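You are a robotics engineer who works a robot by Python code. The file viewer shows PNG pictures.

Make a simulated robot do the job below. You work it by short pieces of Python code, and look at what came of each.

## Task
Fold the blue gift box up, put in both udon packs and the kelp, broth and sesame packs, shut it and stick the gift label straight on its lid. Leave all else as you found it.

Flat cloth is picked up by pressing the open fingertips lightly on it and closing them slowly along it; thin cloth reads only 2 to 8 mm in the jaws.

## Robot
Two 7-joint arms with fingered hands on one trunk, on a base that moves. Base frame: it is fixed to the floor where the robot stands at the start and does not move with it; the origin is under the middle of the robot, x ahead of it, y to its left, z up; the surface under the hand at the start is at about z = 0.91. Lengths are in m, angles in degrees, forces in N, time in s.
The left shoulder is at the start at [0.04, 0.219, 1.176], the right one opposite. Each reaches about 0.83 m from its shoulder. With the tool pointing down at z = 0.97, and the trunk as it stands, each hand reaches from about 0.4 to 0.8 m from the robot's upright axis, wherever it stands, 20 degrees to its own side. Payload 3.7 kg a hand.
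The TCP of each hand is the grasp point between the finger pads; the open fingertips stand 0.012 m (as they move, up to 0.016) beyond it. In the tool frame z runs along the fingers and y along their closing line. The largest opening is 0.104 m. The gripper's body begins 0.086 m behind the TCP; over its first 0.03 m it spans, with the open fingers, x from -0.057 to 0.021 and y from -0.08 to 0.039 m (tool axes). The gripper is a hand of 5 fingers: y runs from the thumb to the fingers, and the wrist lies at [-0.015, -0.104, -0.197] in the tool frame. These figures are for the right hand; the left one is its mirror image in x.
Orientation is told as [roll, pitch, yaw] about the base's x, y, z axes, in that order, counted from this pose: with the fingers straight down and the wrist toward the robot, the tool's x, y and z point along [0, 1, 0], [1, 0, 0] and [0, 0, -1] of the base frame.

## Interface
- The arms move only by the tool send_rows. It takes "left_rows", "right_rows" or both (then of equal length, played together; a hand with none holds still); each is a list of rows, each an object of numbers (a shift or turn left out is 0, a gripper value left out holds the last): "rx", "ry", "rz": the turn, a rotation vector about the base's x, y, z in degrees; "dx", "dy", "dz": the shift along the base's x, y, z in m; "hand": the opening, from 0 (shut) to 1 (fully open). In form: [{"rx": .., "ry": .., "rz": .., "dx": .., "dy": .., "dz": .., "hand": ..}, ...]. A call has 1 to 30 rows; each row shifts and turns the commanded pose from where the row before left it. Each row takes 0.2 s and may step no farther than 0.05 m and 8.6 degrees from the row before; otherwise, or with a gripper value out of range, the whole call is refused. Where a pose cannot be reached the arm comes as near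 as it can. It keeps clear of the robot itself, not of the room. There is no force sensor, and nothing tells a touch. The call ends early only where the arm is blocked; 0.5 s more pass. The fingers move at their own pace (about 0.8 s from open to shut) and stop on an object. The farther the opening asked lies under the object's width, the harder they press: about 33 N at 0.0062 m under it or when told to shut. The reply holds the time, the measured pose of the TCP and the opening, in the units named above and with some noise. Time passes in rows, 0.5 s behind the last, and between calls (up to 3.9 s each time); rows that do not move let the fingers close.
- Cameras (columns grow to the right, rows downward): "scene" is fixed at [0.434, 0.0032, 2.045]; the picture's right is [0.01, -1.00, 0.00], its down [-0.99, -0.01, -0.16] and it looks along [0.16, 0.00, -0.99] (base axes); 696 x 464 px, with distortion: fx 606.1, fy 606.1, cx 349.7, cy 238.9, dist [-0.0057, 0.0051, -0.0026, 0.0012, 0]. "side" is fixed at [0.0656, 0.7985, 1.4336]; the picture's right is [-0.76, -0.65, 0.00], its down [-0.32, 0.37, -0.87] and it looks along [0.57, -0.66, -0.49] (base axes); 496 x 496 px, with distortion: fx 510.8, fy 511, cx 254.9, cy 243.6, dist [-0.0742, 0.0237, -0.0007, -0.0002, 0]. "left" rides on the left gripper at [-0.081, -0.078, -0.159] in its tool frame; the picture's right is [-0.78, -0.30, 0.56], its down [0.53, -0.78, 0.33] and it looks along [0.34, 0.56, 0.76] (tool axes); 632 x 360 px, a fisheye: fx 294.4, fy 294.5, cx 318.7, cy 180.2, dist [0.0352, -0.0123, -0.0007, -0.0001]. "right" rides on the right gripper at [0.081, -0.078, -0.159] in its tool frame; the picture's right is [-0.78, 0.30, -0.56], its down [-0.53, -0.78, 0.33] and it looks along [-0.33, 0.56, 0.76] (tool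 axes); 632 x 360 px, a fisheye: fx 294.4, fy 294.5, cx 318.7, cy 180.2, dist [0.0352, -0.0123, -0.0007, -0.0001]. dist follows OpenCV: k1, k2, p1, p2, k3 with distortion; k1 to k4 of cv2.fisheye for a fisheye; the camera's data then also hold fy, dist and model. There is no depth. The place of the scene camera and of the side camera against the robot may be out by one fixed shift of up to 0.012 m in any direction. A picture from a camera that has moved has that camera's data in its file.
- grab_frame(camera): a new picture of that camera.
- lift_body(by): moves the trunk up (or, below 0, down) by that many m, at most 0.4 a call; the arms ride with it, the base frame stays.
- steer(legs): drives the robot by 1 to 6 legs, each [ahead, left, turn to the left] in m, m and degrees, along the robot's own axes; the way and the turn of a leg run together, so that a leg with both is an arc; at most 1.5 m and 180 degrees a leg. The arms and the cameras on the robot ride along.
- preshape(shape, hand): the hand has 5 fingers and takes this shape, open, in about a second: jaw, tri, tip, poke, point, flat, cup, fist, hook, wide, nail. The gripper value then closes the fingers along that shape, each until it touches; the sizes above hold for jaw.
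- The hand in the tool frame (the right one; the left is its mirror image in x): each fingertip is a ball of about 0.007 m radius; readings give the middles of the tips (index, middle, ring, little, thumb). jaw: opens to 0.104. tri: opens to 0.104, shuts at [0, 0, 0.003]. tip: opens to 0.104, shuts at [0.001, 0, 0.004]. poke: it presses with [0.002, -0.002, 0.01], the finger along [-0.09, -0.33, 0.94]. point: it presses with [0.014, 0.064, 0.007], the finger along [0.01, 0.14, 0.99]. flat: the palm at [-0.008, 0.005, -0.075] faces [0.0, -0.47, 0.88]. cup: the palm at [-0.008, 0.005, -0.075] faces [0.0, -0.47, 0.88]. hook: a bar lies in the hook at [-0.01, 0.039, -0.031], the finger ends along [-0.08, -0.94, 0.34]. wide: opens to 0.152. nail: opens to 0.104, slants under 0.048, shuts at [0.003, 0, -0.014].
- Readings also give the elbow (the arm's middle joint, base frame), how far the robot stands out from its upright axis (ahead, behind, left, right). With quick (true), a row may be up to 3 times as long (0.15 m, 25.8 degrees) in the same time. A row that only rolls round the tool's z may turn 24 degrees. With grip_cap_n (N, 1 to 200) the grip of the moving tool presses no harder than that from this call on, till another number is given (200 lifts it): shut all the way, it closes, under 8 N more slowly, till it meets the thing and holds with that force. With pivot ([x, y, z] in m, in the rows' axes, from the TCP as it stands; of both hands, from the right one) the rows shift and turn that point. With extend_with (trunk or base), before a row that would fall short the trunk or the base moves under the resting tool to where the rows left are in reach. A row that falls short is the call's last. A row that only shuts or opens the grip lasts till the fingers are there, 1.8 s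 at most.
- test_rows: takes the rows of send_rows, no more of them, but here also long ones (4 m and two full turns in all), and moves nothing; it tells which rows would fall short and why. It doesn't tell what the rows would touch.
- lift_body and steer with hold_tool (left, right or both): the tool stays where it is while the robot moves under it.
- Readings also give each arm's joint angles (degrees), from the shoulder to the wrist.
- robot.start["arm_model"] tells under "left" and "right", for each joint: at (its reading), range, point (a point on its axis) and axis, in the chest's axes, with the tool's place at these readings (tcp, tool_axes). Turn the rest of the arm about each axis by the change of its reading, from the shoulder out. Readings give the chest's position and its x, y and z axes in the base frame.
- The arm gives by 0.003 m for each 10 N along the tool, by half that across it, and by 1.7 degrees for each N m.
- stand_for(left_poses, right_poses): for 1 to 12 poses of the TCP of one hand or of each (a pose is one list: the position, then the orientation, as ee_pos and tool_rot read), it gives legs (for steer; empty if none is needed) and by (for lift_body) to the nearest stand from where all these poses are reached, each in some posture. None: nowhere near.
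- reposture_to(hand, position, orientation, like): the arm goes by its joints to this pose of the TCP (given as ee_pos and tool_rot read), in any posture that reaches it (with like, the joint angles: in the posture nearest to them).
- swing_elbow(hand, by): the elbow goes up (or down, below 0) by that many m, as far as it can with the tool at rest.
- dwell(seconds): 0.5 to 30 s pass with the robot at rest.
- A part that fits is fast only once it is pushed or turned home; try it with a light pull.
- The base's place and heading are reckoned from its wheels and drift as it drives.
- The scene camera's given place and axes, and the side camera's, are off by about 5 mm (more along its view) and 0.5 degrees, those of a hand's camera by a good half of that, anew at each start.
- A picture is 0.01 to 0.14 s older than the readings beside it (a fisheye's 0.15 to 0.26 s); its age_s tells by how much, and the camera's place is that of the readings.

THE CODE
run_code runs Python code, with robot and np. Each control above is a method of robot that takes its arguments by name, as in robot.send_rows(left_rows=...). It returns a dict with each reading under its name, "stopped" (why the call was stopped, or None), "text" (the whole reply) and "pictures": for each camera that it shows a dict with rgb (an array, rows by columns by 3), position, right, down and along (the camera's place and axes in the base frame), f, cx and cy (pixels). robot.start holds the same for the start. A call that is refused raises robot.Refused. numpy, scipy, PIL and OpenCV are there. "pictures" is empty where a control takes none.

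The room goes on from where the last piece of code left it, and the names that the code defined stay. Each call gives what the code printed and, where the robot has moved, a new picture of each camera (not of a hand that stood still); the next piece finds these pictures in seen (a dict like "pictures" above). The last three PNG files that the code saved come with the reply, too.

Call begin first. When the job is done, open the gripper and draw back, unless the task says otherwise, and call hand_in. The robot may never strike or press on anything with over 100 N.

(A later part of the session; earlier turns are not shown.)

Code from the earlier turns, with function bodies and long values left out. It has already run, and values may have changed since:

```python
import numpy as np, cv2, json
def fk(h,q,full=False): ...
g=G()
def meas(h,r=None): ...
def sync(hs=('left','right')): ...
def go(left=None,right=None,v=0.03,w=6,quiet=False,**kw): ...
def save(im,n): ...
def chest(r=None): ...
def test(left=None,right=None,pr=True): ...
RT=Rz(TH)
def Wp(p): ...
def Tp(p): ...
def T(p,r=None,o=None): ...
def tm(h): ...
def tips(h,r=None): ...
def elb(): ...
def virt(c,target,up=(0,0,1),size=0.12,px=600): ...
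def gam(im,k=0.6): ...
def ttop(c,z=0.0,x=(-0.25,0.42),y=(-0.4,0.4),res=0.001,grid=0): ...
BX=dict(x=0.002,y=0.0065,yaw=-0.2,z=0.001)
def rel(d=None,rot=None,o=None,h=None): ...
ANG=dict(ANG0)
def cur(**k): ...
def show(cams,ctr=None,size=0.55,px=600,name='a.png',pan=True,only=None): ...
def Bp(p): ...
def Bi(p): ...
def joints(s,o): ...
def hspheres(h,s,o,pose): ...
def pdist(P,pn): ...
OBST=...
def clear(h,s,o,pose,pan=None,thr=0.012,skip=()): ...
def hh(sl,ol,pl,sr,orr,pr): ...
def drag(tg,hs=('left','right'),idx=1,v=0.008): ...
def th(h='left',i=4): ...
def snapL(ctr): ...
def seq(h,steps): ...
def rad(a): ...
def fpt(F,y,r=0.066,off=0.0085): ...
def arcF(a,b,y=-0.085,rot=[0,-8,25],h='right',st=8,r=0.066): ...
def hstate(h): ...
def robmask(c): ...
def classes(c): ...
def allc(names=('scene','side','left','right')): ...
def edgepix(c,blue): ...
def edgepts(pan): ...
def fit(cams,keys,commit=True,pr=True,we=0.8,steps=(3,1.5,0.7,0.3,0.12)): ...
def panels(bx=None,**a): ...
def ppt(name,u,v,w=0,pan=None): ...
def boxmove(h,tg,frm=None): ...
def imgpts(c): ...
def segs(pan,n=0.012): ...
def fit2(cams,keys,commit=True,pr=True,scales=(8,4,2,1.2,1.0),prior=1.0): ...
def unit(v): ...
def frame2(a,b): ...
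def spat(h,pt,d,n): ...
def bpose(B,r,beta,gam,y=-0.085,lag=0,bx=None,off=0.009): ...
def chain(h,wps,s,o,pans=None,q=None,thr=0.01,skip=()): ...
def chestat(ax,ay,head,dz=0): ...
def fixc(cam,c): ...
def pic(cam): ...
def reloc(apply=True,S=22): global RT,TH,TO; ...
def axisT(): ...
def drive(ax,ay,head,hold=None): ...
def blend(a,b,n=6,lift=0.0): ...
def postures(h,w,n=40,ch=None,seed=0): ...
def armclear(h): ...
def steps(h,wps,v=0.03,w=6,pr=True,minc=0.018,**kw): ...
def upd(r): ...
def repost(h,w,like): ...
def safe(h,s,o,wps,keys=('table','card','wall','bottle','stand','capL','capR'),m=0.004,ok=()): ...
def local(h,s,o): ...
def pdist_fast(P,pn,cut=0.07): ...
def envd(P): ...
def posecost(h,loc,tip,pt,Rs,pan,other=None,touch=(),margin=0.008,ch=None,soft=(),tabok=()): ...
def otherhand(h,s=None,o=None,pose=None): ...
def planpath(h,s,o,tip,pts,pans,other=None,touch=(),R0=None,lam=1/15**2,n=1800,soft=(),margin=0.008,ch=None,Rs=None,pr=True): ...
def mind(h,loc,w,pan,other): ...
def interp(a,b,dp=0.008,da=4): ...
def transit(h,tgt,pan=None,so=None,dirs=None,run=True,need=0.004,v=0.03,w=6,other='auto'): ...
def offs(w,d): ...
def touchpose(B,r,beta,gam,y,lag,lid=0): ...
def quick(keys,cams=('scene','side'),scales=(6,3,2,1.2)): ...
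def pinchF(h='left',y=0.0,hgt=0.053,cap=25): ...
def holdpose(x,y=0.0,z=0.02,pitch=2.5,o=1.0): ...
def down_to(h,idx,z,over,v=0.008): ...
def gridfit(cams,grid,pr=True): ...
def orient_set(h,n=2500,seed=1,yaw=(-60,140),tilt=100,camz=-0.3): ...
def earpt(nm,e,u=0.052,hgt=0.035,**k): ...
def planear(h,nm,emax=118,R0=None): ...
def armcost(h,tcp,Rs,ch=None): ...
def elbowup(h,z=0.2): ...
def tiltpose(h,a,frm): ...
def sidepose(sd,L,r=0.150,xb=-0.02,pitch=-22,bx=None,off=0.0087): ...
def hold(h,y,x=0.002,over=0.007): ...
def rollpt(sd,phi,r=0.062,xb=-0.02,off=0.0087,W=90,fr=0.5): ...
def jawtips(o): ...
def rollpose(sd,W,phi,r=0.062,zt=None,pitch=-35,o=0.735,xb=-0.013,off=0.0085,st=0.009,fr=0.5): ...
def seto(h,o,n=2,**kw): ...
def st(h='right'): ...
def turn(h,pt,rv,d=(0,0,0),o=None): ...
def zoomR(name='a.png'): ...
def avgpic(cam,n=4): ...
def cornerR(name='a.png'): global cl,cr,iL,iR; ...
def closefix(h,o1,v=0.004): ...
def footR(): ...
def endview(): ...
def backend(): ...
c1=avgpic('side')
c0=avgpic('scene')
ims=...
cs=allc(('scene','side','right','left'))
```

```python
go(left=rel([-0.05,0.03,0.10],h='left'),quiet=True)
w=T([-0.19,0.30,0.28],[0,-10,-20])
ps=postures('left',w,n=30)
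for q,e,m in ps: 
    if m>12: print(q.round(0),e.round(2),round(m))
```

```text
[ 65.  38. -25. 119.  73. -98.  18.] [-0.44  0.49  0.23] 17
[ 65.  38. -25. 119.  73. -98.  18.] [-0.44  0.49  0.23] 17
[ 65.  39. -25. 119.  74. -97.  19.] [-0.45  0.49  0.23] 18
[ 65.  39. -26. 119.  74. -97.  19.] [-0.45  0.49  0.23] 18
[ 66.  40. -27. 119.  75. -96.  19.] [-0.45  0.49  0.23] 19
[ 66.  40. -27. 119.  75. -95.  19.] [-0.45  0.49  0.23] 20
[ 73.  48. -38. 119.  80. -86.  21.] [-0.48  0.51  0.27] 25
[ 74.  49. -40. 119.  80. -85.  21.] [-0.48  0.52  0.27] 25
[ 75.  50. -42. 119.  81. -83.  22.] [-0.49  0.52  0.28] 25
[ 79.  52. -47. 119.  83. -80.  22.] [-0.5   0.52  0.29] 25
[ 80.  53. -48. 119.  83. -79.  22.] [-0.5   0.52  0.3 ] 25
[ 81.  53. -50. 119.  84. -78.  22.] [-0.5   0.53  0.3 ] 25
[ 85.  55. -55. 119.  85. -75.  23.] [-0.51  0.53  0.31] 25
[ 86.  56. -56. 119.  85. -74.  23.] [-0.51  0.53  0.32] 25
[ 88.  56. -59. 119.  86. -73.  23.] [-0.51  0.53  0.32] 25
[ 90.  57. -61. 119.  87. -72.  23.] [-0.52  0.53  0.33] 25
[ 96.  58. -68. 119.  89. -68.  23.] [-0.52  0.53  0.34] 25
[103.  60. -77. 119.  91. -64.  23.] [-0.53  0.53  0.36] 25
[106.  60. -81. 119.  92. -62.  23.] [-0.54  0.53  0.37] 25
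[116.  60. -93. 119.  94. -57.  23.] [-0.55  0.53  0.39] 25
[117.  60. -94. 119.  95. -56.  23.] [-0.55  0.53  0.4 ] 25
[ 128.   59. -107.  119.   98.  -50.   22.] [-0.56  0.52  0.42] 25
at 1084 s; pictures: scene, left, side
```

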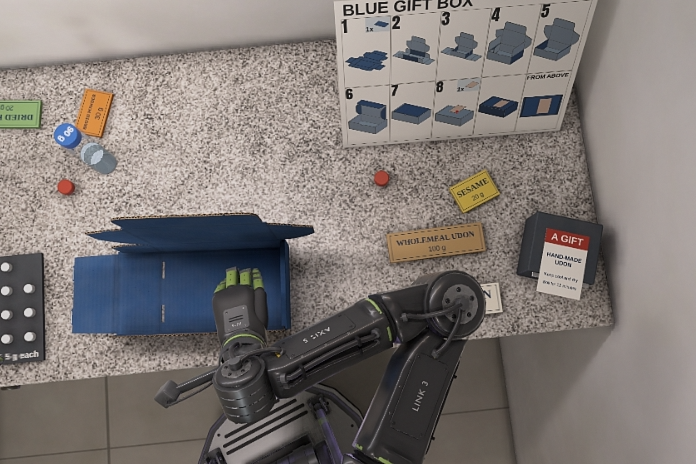

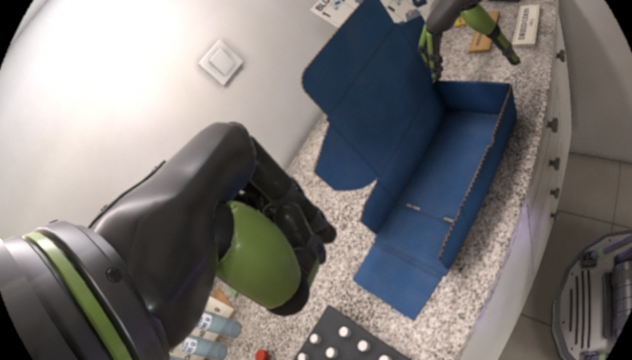

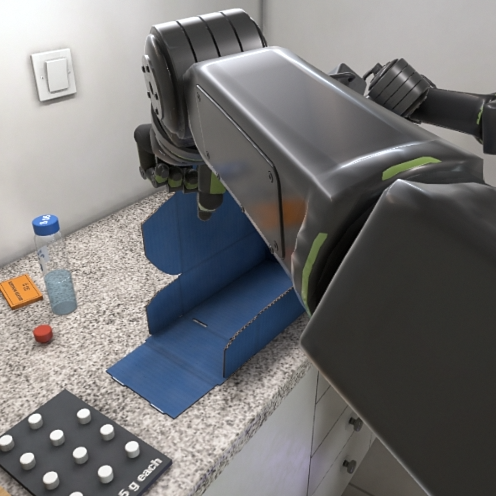

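```python
def jpath(h,q1,n=12):
    q0=np.array(g.last[h+'_joint angles']);cp,cR=chest();out=[]
    for t in np.linspace(0,1,n):
        tcp,Rr,pts,axs=fk(h,q0+(np.array(q1)-q0)*t,True);w=(cR@tcp+cp,cR@Rr,None)
        print(Tp(w[0]).round(2),Tp(pts[3]@cR.T+cp).round(2),clear(h,*hstate(h),w,cur(),thr=0.08))
print(g.last['left_joint angles'],tm('left'))
jpath('left',[73,48,-38,119,80,-86,21])
```

```text
[124.1, 55.9, -104.2, 110.9, -59.4, 45.2, 169.9] (array([-0.1717,  0.2693,  0.3007]), array([ -0.3  , -15.1  , -39.486]))
[-0.17  0.27  0.3 ] [-0.54  0.52  0.42] {}
[-0.16  0.22  0.35] [-0.53  0.52  0.41] {}
[-0.15  0.18  0.4 ] [-0.52  0.52  0.4 ] {}
[-0.14  0.18  0.46] [-0.51  0.52  0.39] {}
[-0.12  0.19  0.5 ] [-0.5   0.52  0.38] {}
[-0.1   0.22  0.51] [-0.49  0.52  0.36] {}
[-0.09  0.25  0.51] [-0.49  0.52  0.35] {}
[-0.08  0.28  0.48] [-0.48  0.52  0.33] {}
[-0.08  0.3   0.43] [-0.48  0.52  0.32] {}
[-0.1   0.31  0.37] [-0.48  0.52  0.3 ] {}
[-0.14  0.31  0.32] [-0.48  0.52  0.29] {}
[-0.19  0.3   0.28] [-0.48  0.51  0.27] {}
at 1084 s; pictures: none, as the robot has not moved
```

```python
repost('left',w,[73,48,-38,119,80,-86,21])
p,hd=axisT()
drive(p[0],p[1],0,hold='both');print(g.last['left_joint angles'],g.last['right_joint angles'])
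drive(-0.55,0.065,0,hold='both');print(g.last['left_joint angles'],g.last['right_joint angles'])
drive(-0.55,0.065,-20,hold='both');print(g.last['left_joint angles'],g.last['right_joint angles'])
print(tm('left'),tm('right'))
reloc(apply=False)
```

```text
left [86.3, 55.3, -54.6, 119.5, 85.8, -75.7, 23.3] [-0.5107  0.5286  0.309 ] (np.float64(0.36), np.float64(0.868)) (array([-0.1915,  0.2987,  0.2801]), array([  0.   , -10.   , -19.786]))
axis (array([-0.5528,  0.0059]), np.float64(0.11402489689814477)) {'left': array([-0.5041,  0.5378,  0.3237]), 'right': array([-0.2228, -0.3517,  0.277 ])}
[82.3, 91.1, -46.4, 133.0, 95.5, -73.0, 25.8] [82.1, 29.4, -69.3, 127.1, 56.6, -102.4, 77.3]
axis (array([-0.5485,  0.0649]), np.float64(0.11402489689814477)) {'left': array([-0.4381,  0.5881,  0.3177]), 'right': array([-0.2604, -0.3516,  0.2724])}
[84.9, 78.2, -44.8, 138.4, 88.8, -81.7, 41.3] [79.8, 41.6, -65.4, 132.5, 59.3, -98.9, 71.5]
axis (array([-0.5518,  0.0604]), np.float64(-10.685975103101857)) {'left': array([-0.4471,  0.5847,  0.3298]), 'right': array([-0.2969, -0.3459,  0.2715])}
[85.4, 99.4, -42.0, 143.4, 97.0, -77.6, 39.7] [80.7, 28.7, -68.0, 123.6, 57.3, -95.3, 65.4]
(array([-0.1913,  0.2973,  0.2796]), array([  0.1  ,  -9.9  , -20.186])) (array([-0.1409, -0.0395,  0.1701]), array([ 0.1  , -0.1  , 10.114]))
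reloc n 220 inl 83 shift mm [-1.2136  3.2622] deg 0.02658898994897549 spread [0.1561 0.2833]
at 1102 s; pictures: scene, left, side
```

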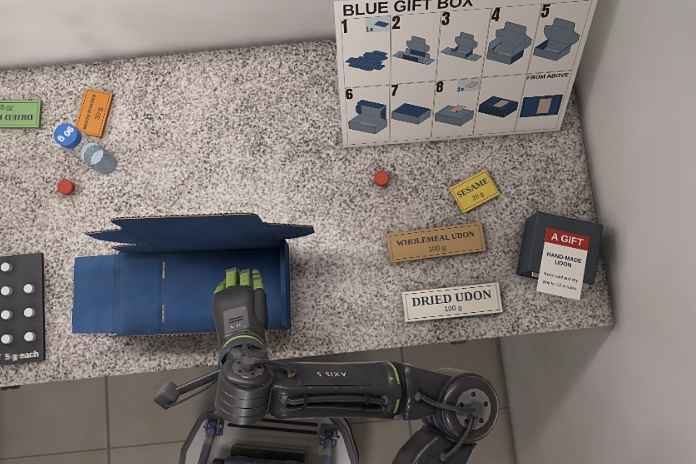

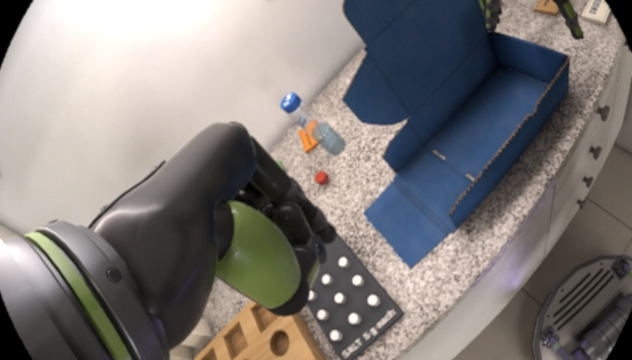

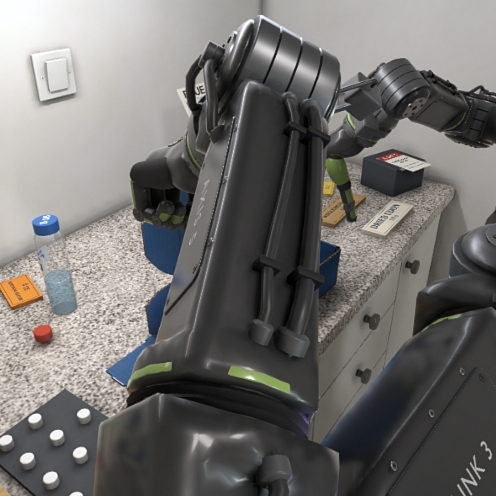

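```python
reloc()
c=pic('left');save(gam(ttop(c,0.0,x=(-0.25,0.42),y=(0.1,0.9),grid=True),0.8),'a.png')
cs=allc(('scene','right','left'));fit2(cs,['x','y','yaw','B','lid','F','tuck','DL','DR','BL','FL'],scales=(6,3,2,1.2))
show(cs,name='b.png')
```

```text
reloc n 215 inl 80 shift mm [-1.2521  3.2934] deg 0.02523746844688435 spread [0.1565 0.282 ]
fit {'x': -0.0748, 'y': 0.0128, 'yaw': -3.5, 'B': 88.8, 'lid': 3.4, 'F': 86.2, 'tuck': -0.8, 'DL': 0.1, 'DR': 5.0, 'BL': 6.6, 'FL': -0.2} inl [0.69, 0.55, 0.85]
at 1109 s; pictures: a.png, b.png
```

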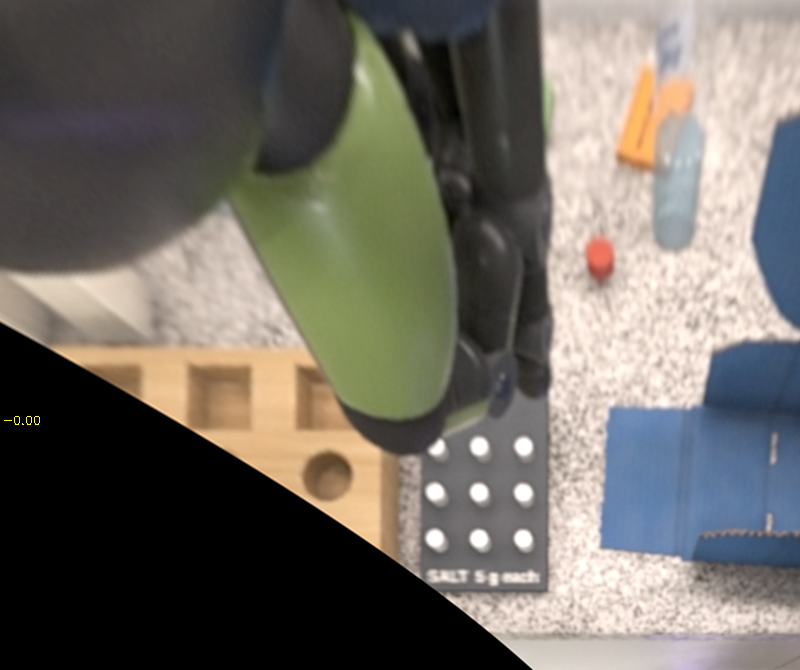

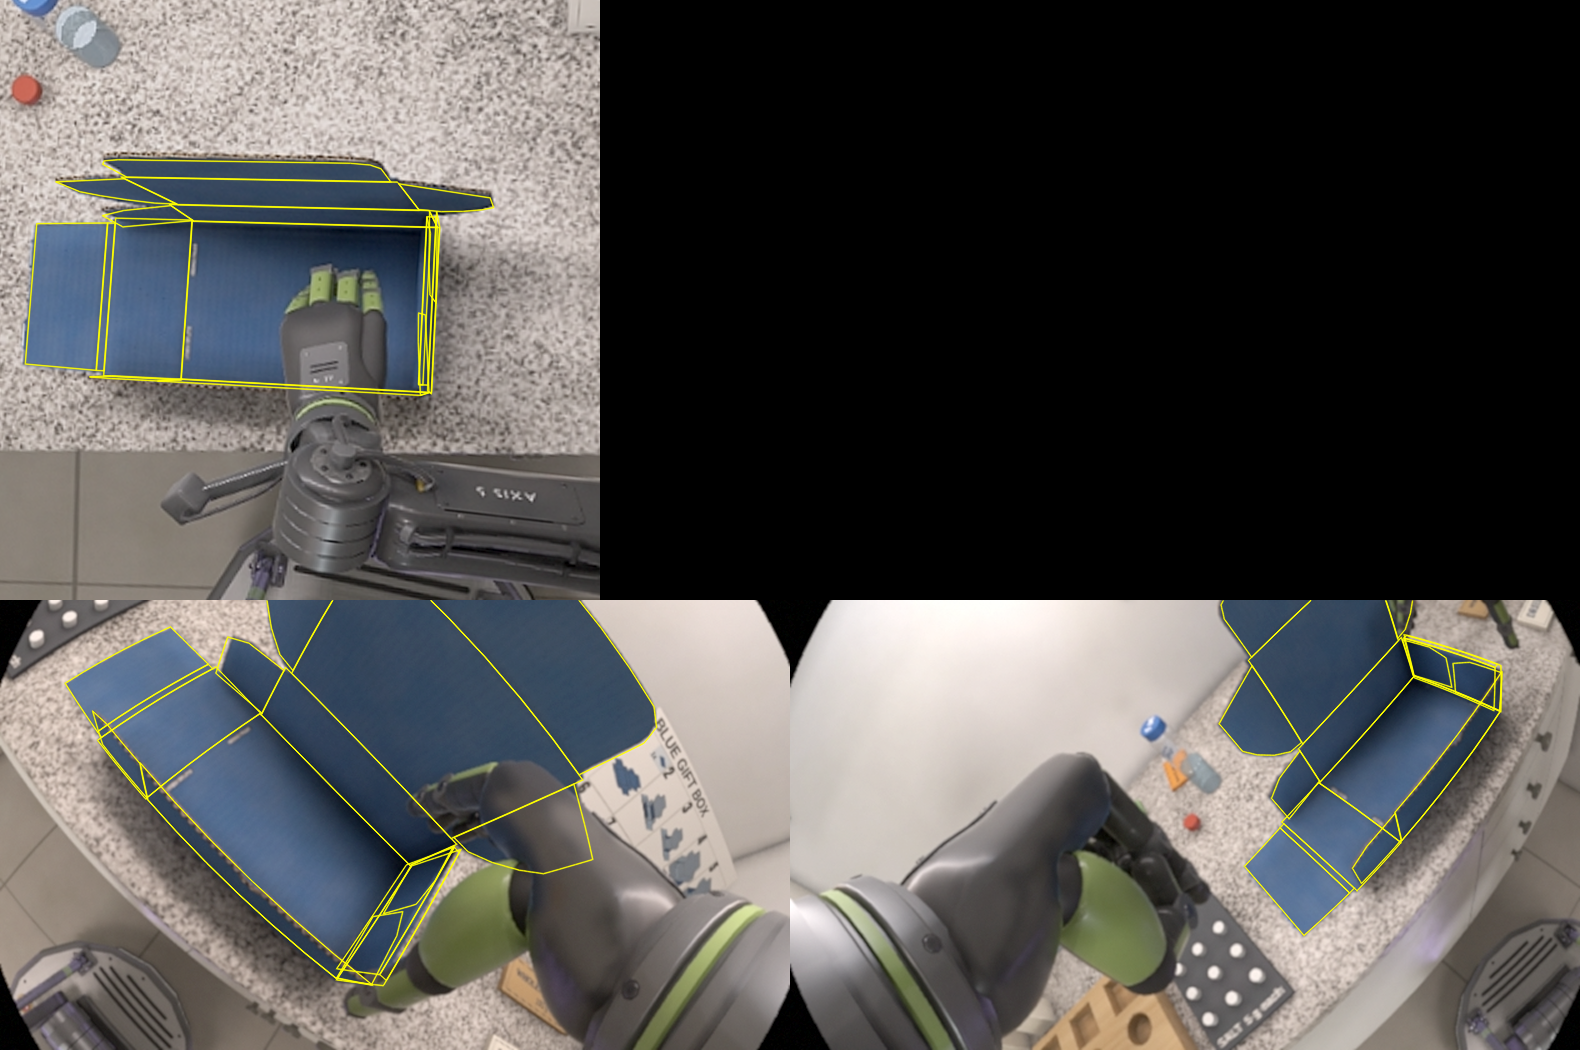

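```python
for i,y in enumerate((0.375,0.415,0.455)): OBST['tray%d'%i]=([-0.15,y,0],[0.01,y,0],0.027)
for i,y in enumerate((0.55,0.63,0.71)): OBST['block%d'%i]=([-0.15,y,0],[0.03,y,0],0.06)
ANG.update(B=89.5,lid=1.2,tuck=1,DL=1,BL=0.5,DR=4,F=87)
cs=allc(('scene','right'));fit2(cs,['x','y','yaw'],scales=(4,2,1.2))
hold('right',-0.015,x=-0.003,over=0.006)
cs=allc(('scene','right'));fit2(cs,['x','y','yaw','F'],scales=(4,2,1.2))
es,wps=planear('left','BL',emax=120,R0=RT.T@meas('left')[1])
print(test(left=wps))
```

```text
fit {'x': -0.0773, 'y': 0.0104, 'yaw': -4.0} inl [0.64, 0.66]
{'base': 'mid3:9 idx3:10', 'F': 'th1:7 th2:9', 'table': 'mid3:11 idx3:12'}
right down [-0.0802 -0.0154  0.0108] [ 0.1 -1.6  6.8]
fit {'x': -0.0767, 'y': 0.0141, 'yaw': -3.6, 'F': 88.7} inl [0.71, 0.52]
[-42.  37. -30.] c0.0 {}
[-45.  40. -32.] c0.0 {'BL': 'idx3:0'}
[-45.  38. -29.] c0.0 {'BL': 'idx3:0'}
[-46.  36. -25.] c0.0 {'BL': 'idx3:0'}
[-48.  34. -22.] c0.0 {'BL': 'idx3:0'}
[-50.  32. -18.] c0.0 {'BL': 'idx3:0'}
[-52.  31. -15.] c0.0 {'BL': 'idx3:0'}
[-53.  30. -10.] c0.0 {'BL': 'idx3:0 idx2:3'}
every row is in reach
left fingertips at the last pose, as now bent (base frame): [[0.546, 0.352, 0.95], [0.56, 0.397, 0.967], [0.554, 0.414, 0.962], [0.55, 0.427, 0.959], [0.562, 0.383, 0.975]]
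every row is in reach
left fingertips at the last pose, as now bent (base frame): [[0.546, 0.352, 0.95], [0.56, 0.397, 0.967], [0.554, 0.414, 0.962], [0.55, 0.427, 0.959], [0.562, 0.383, 0.975]]
at 1128 s; pictures: scene, right, side
```

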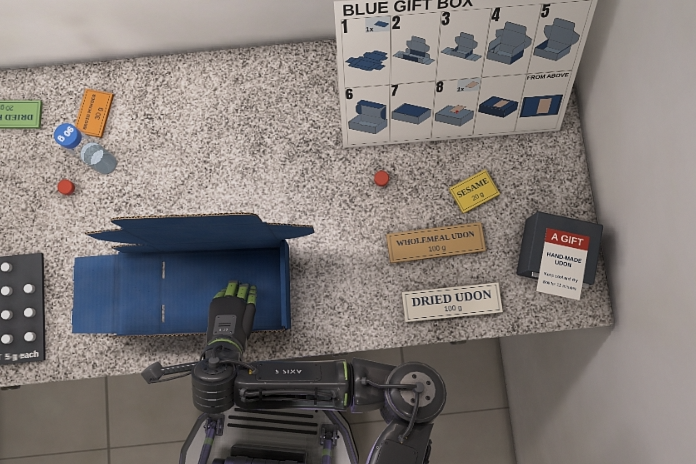

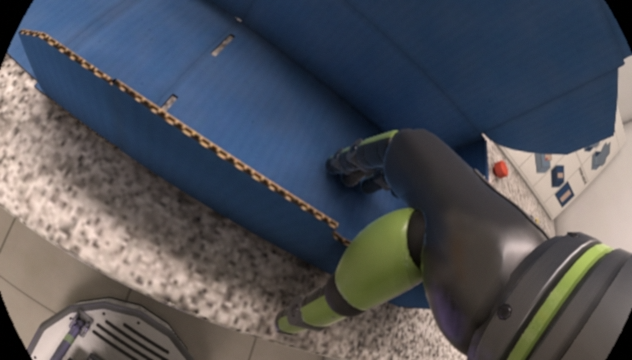

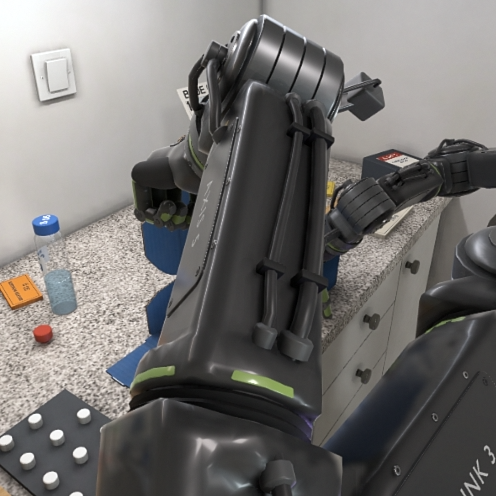

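```python
for w_ in wps[::2]: print({k:v for k,v in clear('left','poke',1,w_,None,thr=0.05).items() if k!='table'})
transit('left',wps[0],so=('poke',1),need=0.008)
print(g.last['left_fingertips'][0],Bi(tips('left'))[0].round(4),Bi(earpt('BL',es[0])).round(4))
cs=allc(('scene','side','right','left'));show(cs,size=0.5,ctr=Bp([0,0.12,0.04]))
```

```text
{'bottle': 'palm:39 ring1:41 mid1:43'}
{}
{}
{}
transit left (0, 0, 0) (0, 0, 0.04) arm [0.154 0.914] [ 70.  33. -61.  44.  99. -89.  13.]
[-0.0034, -0.004, 0.0024] [0.0959 0.1703 0.0385] [0.0977 0.1671 0.0358]
at 1143 s; pictures: scene, left, side, a.png
```

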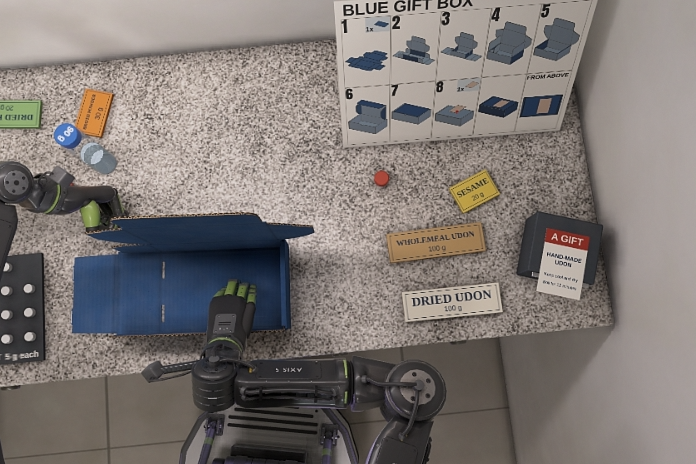

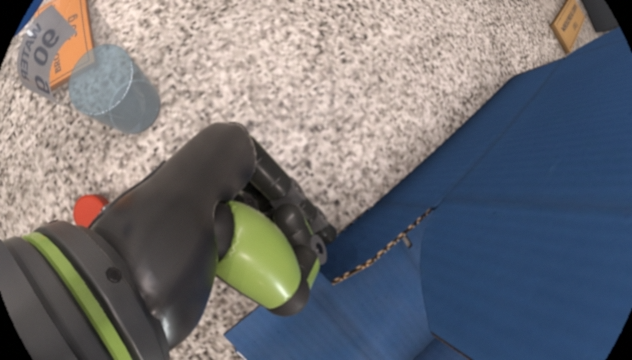

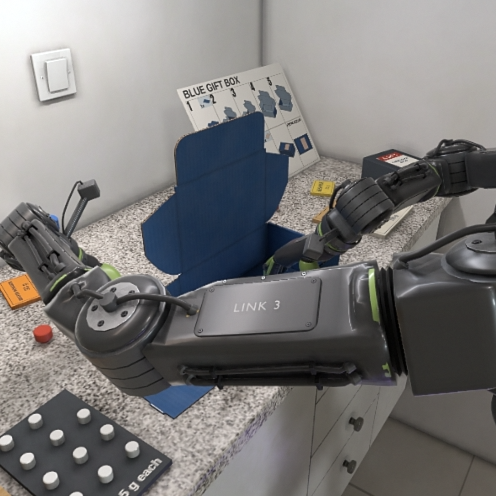

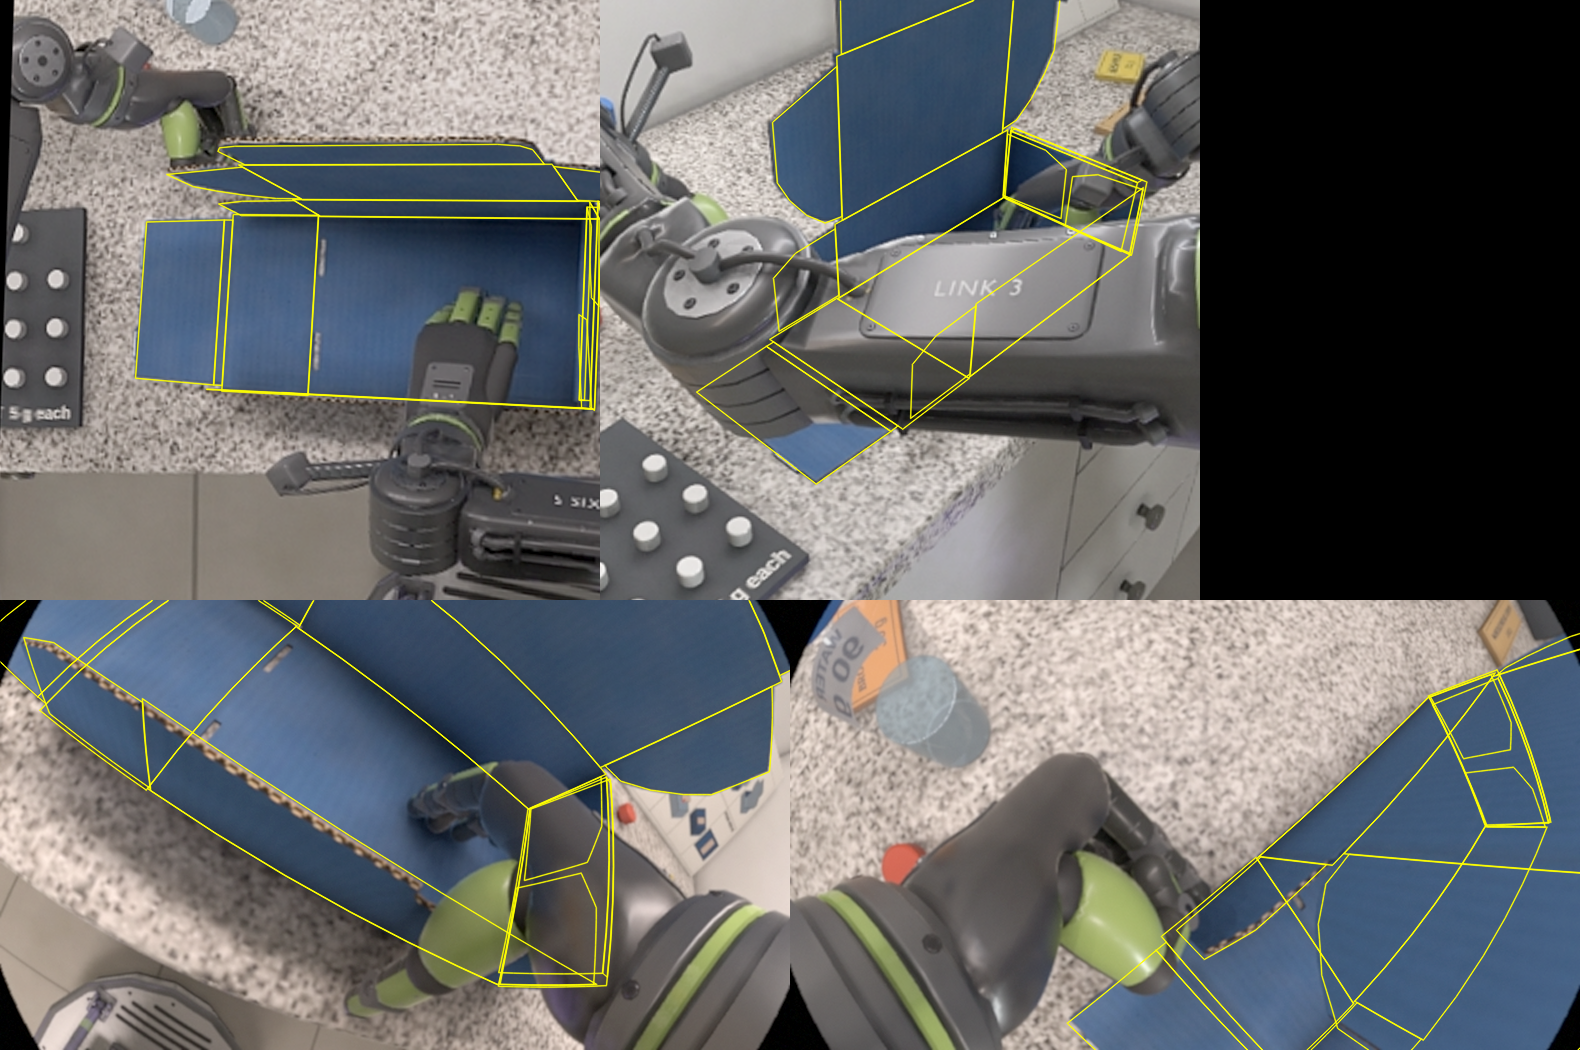

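```python
steps('left',wps[1:],v=0.02,w=5)
upd(robot.dwell(seconds=1.5))
ANG['BL']=118
cs=allc(('scene','right','left'));fit2(cs,['x','y','yaw','BL','B'],scales=(6,3,2,1.2))
steps('left',[wps[6],wps[5],wps[4],wps[3]],v=0.02,w=5,pr=False)
ANG['BL']=84
cs=allc(('scene','right','left'));fit2(cs,['x','y','yaw','BL','B','F'],scales=(6,3,2,1.2))
show(cs,size=0.5,ctr=Bp([0,0.1,0.04]))
```

```text
[ 68.  34. -61.  45. 101. -92.  14.] [-0.19  0.38  0.22] (np.float64(0.149), np.float64(0.914)) [ 2.3  0.6 -0.3] [-0.2 -0.   0.1]
[ 64.  42. -61.  61. 104. -84.  23.] [-0.21  0.42  0.21] (np.float64(0.143), np.float64(0.915)) [ 1.2 -0.1  0.2] [ 0.  -0.1  0. ]
[ 60.  48. -60.  73. 104. -78.  30.] [-0.23  0.45  0.2 ] (np.float64(0.137), np.float64(0.915)) [ 1.  -0.3  0.8] [-0.1 -0.2  0.1]
[ 56.  51. -58.  82. 103. -71.  37.] [-0.24  0.46  0.2 ] (np.float64(0.134), np.float64(0.915)) [ 1.4  1.1 -0.5] [0.1 0.1 0.1]
[ 53.  53. -58.  88. 101. -64.  43.] [-0.26  0.47  0.19] (np.float64(0.132), np.float64(0.915)) [-0.4 -0.6 -0.8] [-0.1  0.   0. ]
[ 51.  54. -58.  92.  99. -58.  50.] [-0.26  0.48  0.19] (np.float64(0.128), np.float64(0.915)) [1.3 1.5 0.6] [0.2 0.2 0.1]
[ 50.  55. -58.  96.  95. -53.  57.] [-0.27  0.48  0.19] (np.float64(0.126), np.float64(0.915)) [1.  0.2 2. ] [-0.5  0.3 -0.1]
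fit {'x': -0.0762, 'y': 0.0108, 'yaw': -3.3, 'BL': 117.5, 'B': 89.5} inl [0.62, 0.45, 0.77]
fit {'x': -0.0785, 'y': 0.0144, 'yaw': -3.9, 'BL': 91.0, 'B': 88.6, 'F': 89.9} inl [0.62, 0.46, 0.66]
at 1166 s; pictures: scene, left, side, a.png
```

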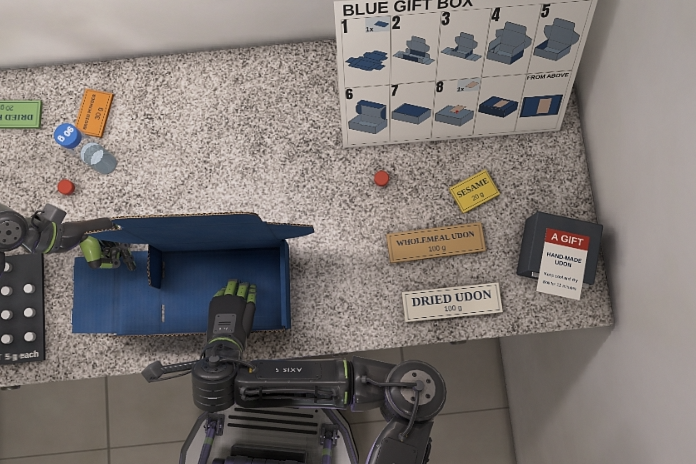

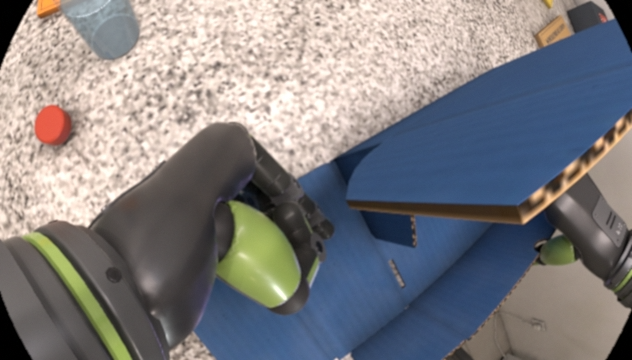

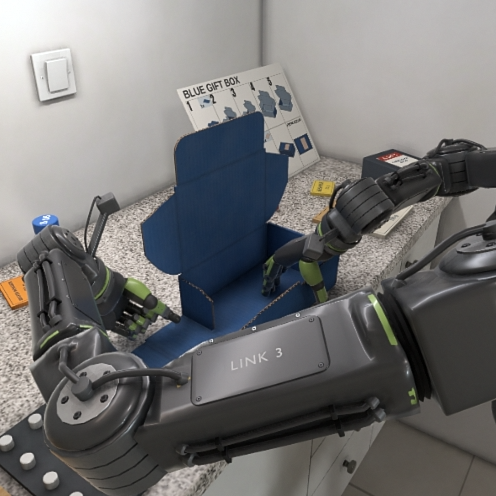

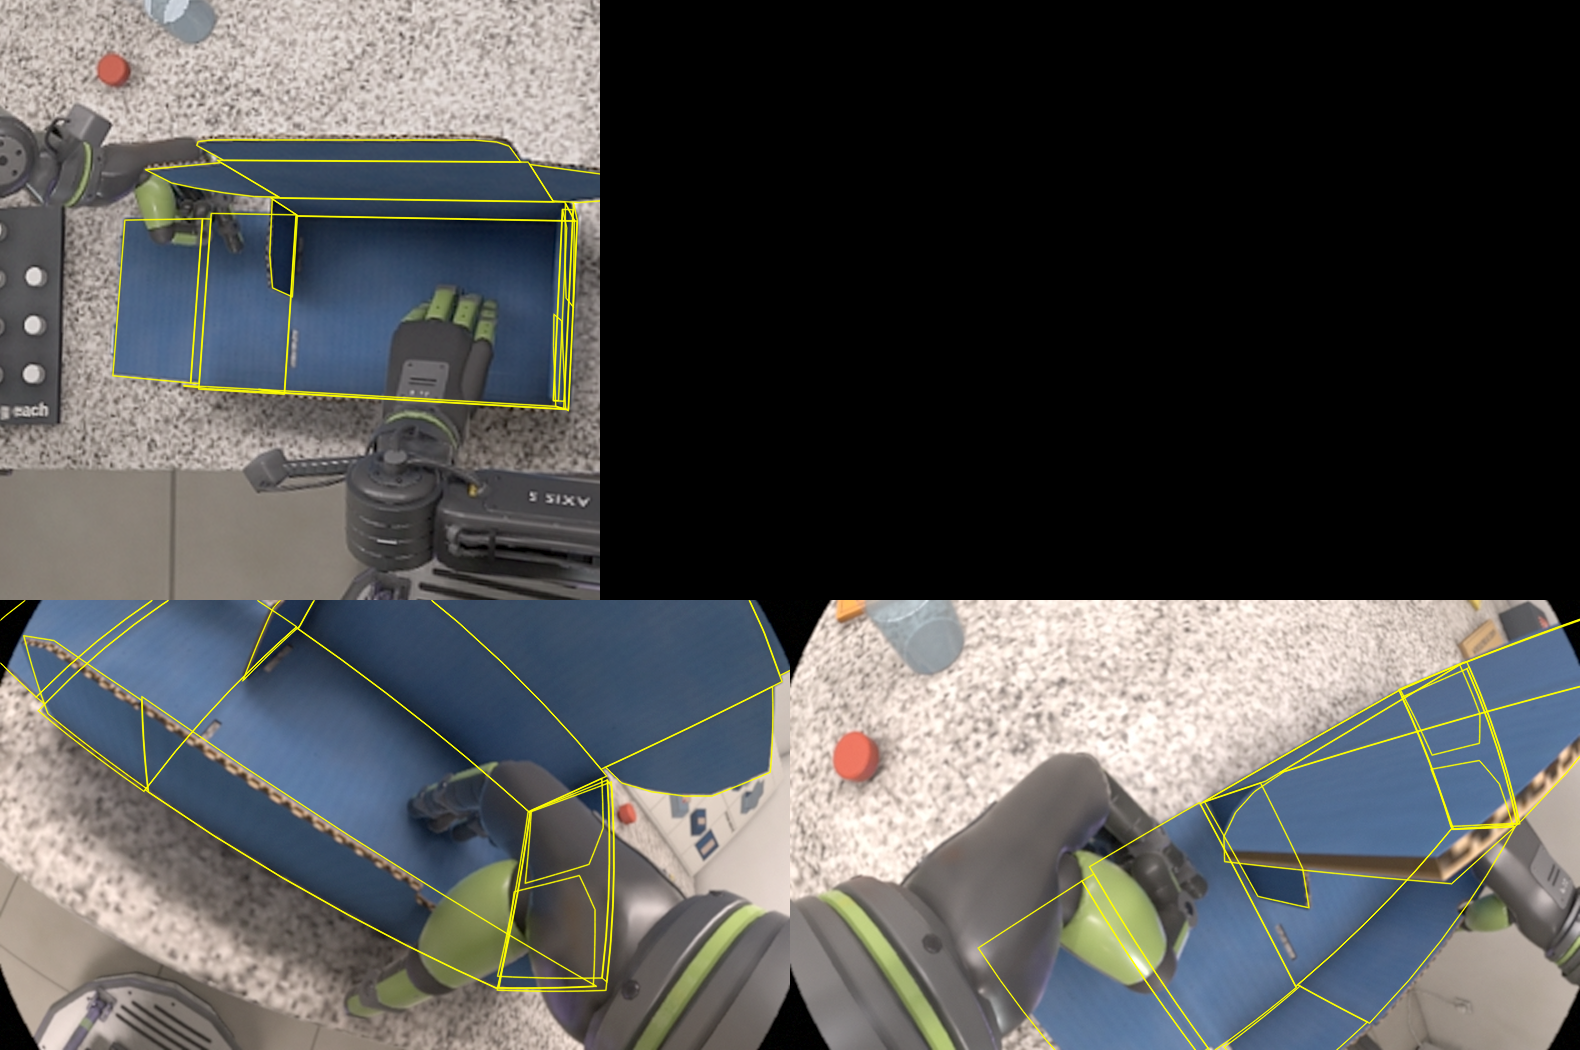

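```python
BX.update(x=-0.0770,y=0.0130,yaw=-3.7);ANG.update(B=89.3,F=88)
es,wps=planear('left','FL',emax=120,R0=RT.T@meas('left')[1])
print(test(left=wps,pr=False)[:200])
transit('left',wps[0],so=('poke',1),need=0.008)
print(g.last['left_fingertips'][0],Bi(tips('left'))[0].round(4),Bi(earpt('FL',es[0])).round(4))
cs=allc(('scene','side','right','left'));show(cs,size=0.5,ctr=Bp([0,0.12,0.04]))
```

```text
[-21.  63.  67.] c0.0 {}
[-30.  63.  63.] c1.3 {'FL': 'idx3:0 idx2:1 th3:5'}
[-27.  63.  64.] c0.0 {'FL': 'idx3:0'}
[-24.  62.  65.] c0.0 {'FL': 'idx3:0'}
[-23.  61.  65.] c0.0 {'FL': 'idx3:0'}
[-23.  61.  64.] c0.0 {'FL': 'idx3:0'}
[-23.  61.  64.] c0.0 {'FL': 'idx3:0'}
[-23.  61.  64.] c0.0 {'FL': 'idx3:0'}
every row is in reach
left fingertips at the last pose, as now bent (base frame): [[0.492, 0.347, 0.949], [0.476, 0.39, 0.972], [0.459, 0.395, 0.976], [0.446, 0.4, 0.978], [0.491, 0.385, 0.972]]
transit left (0, 0, 0) (0, 0.06, 0) arm [0.156 0.915] [ 41.  82. -61. 131.  82. -52. 140.]
[-0.0024, 0.0002, 0.0027] [-0.0983  0.167   0.0367] [-0.0992  0.1668  0.0352]
at 1180 s; pictures: scene, left, side, a.png
```

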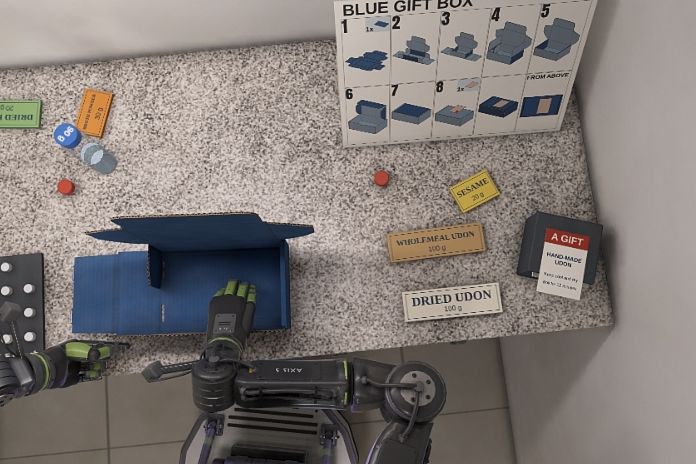

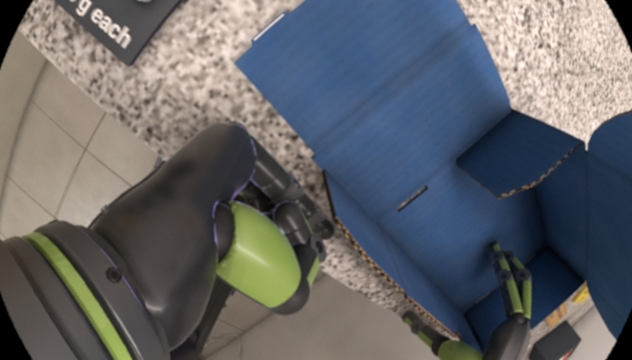

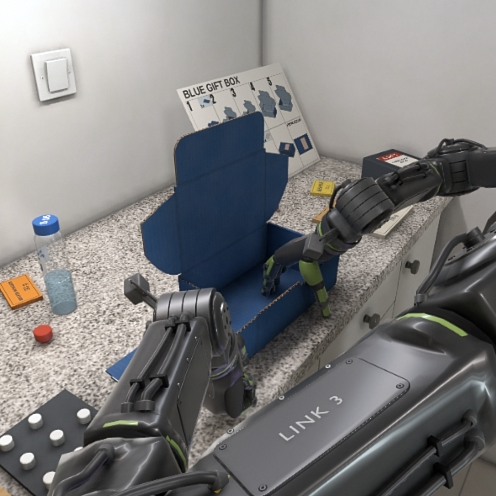

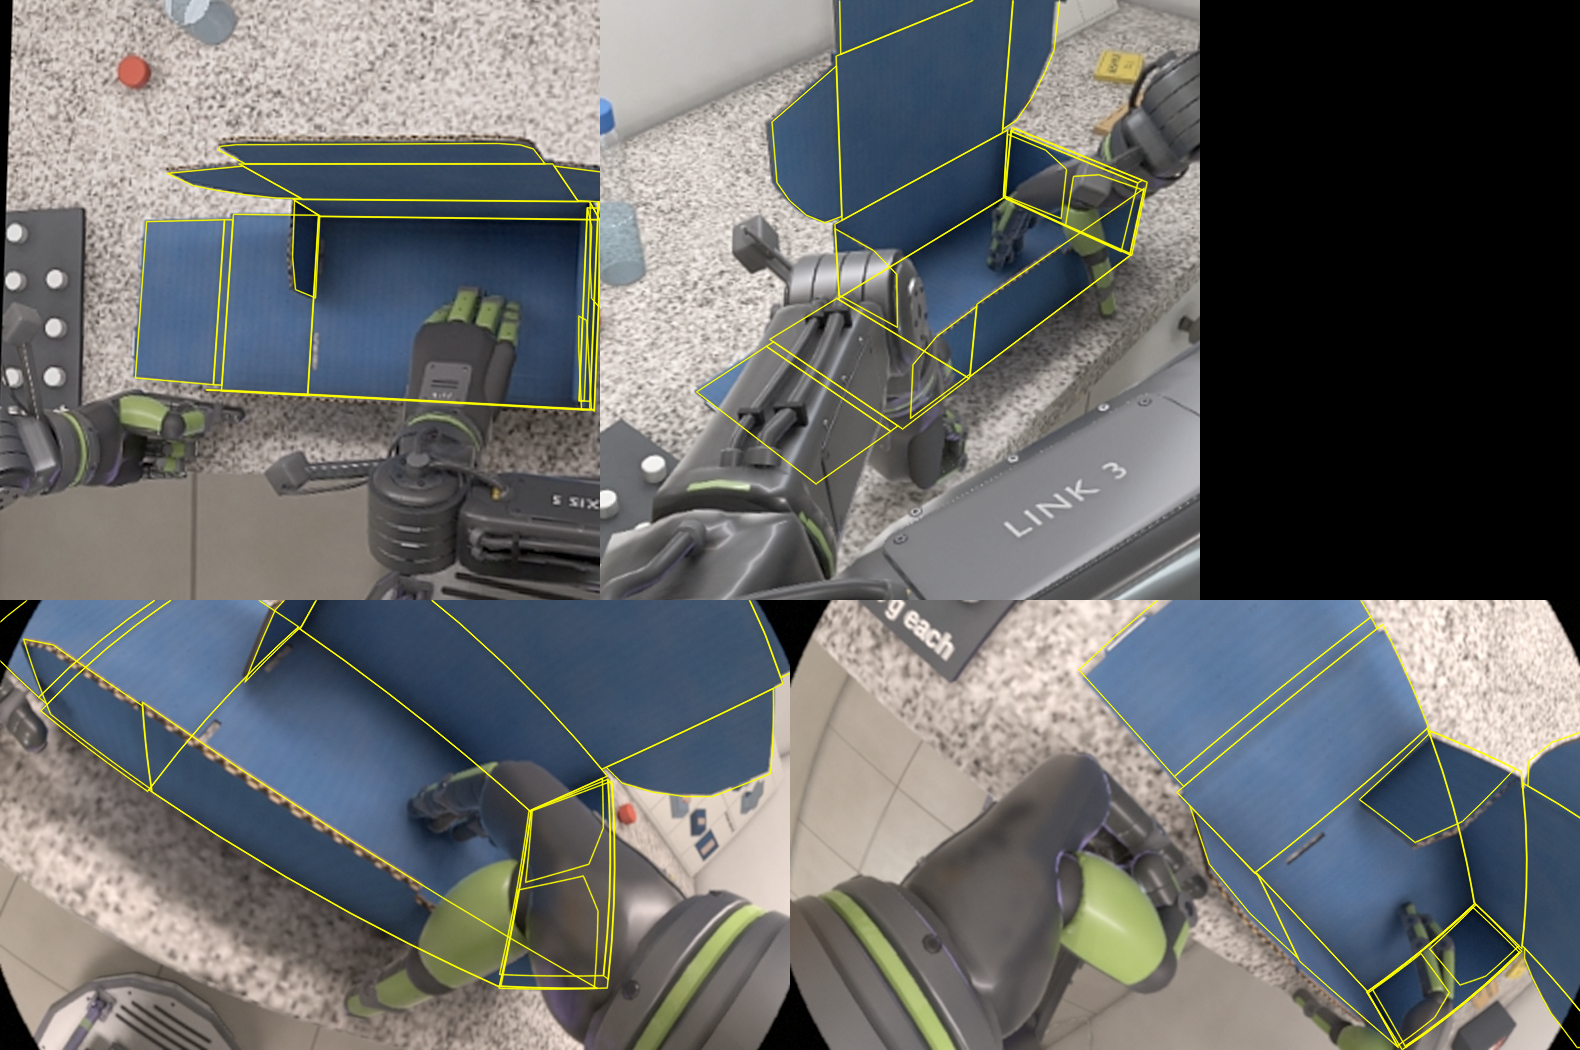

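```python
steps('left',wps[1:],v=0.02,w=5)
upd(robot.dwell(seconds=1.5))
ANG['FL']=118
cs=allc(('scene','right','left'));fit2(cs,['FL','F'],scales=(6,3,2,1.2))
steps('left',[wps[6],wps[5],wps[4],wps[3]],v=0.02,w=5,pr=False)
ANG['FL']=88
cs=allc(('scene','right','left','side'));fit2(cs,['x','y','yaw','FL','BL','B','F'],scales=(6,3,2,1.2))
show(cs,size=0.5,ctr=Bp([0,0.1,0.04]))
```

```text
[ 40.  82. -61. 132.  77. -47. 144.] [-0.37  0.56  0.27] (np.float64(0.151), np.float64(0.915)) [ 0.  -1.4 -0.1] [-0.2  0.1 -0.2]
[ 42.  78. -60. 126.  82. -52. 139.] [-0.35  0.56  0.26] (np.float64(0.153), np.float64(0.915)) [ 1.6 -0.6  0.2] [ 0.1 -0.2  0.2]
[ 46.  73. -61. 121.  83. -58. 137.] [-0.33  0.55  0.25] (np.float64(0.158), np.float64(0.915)) [ 2.1 -0.2  0. ] [-0.1  0.4 -0. ]
[ 49.  68. -61. 119.  81. -61. 139.] [-0.31  0.53  0.23] (np.float64(0.161), np.float64(0.915)) [ 0.6 -1.3 -1.3] [0.1 0.  0.1]
[ 50.  64. -61. 118.  79. -64. 140.] [-0.29  0.52  0.22] (np.float64(0.159), np.float64(0.914)) [ 0.4 -0.8  0.6] [0.  0.2 0.1]
[ 50.  62. -62. 118.  78. -64. 142.] [-0.29  0.51  0.22] (np.float64(0.156), np.float64(0.914)) [ 1.  -0.6 -0.5] [0.1 0.2 0.1]
[ 51.  60. -62. 119.  76. -65. 145.] [-0.28  0.51  0.21] (np.float64(0.153), np.float64(0.909)) [1.  0.7 1.2] [0.1 0.2 0. ]
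fit {'FL': 117.4, 'F': 87.6} inl [0.65, 0.34, 0.26]
fit {'x': -0.0765, 'y': 0.0101, 'yaw': -3.2, 'FL': 86.9, 'BL': 87.6, 'B': 89.3, 'F': 87.4} inl [0.56, 0.38, 0.39, 0.51]
at 1202 s; pictures: scene, left, side, a.png
```

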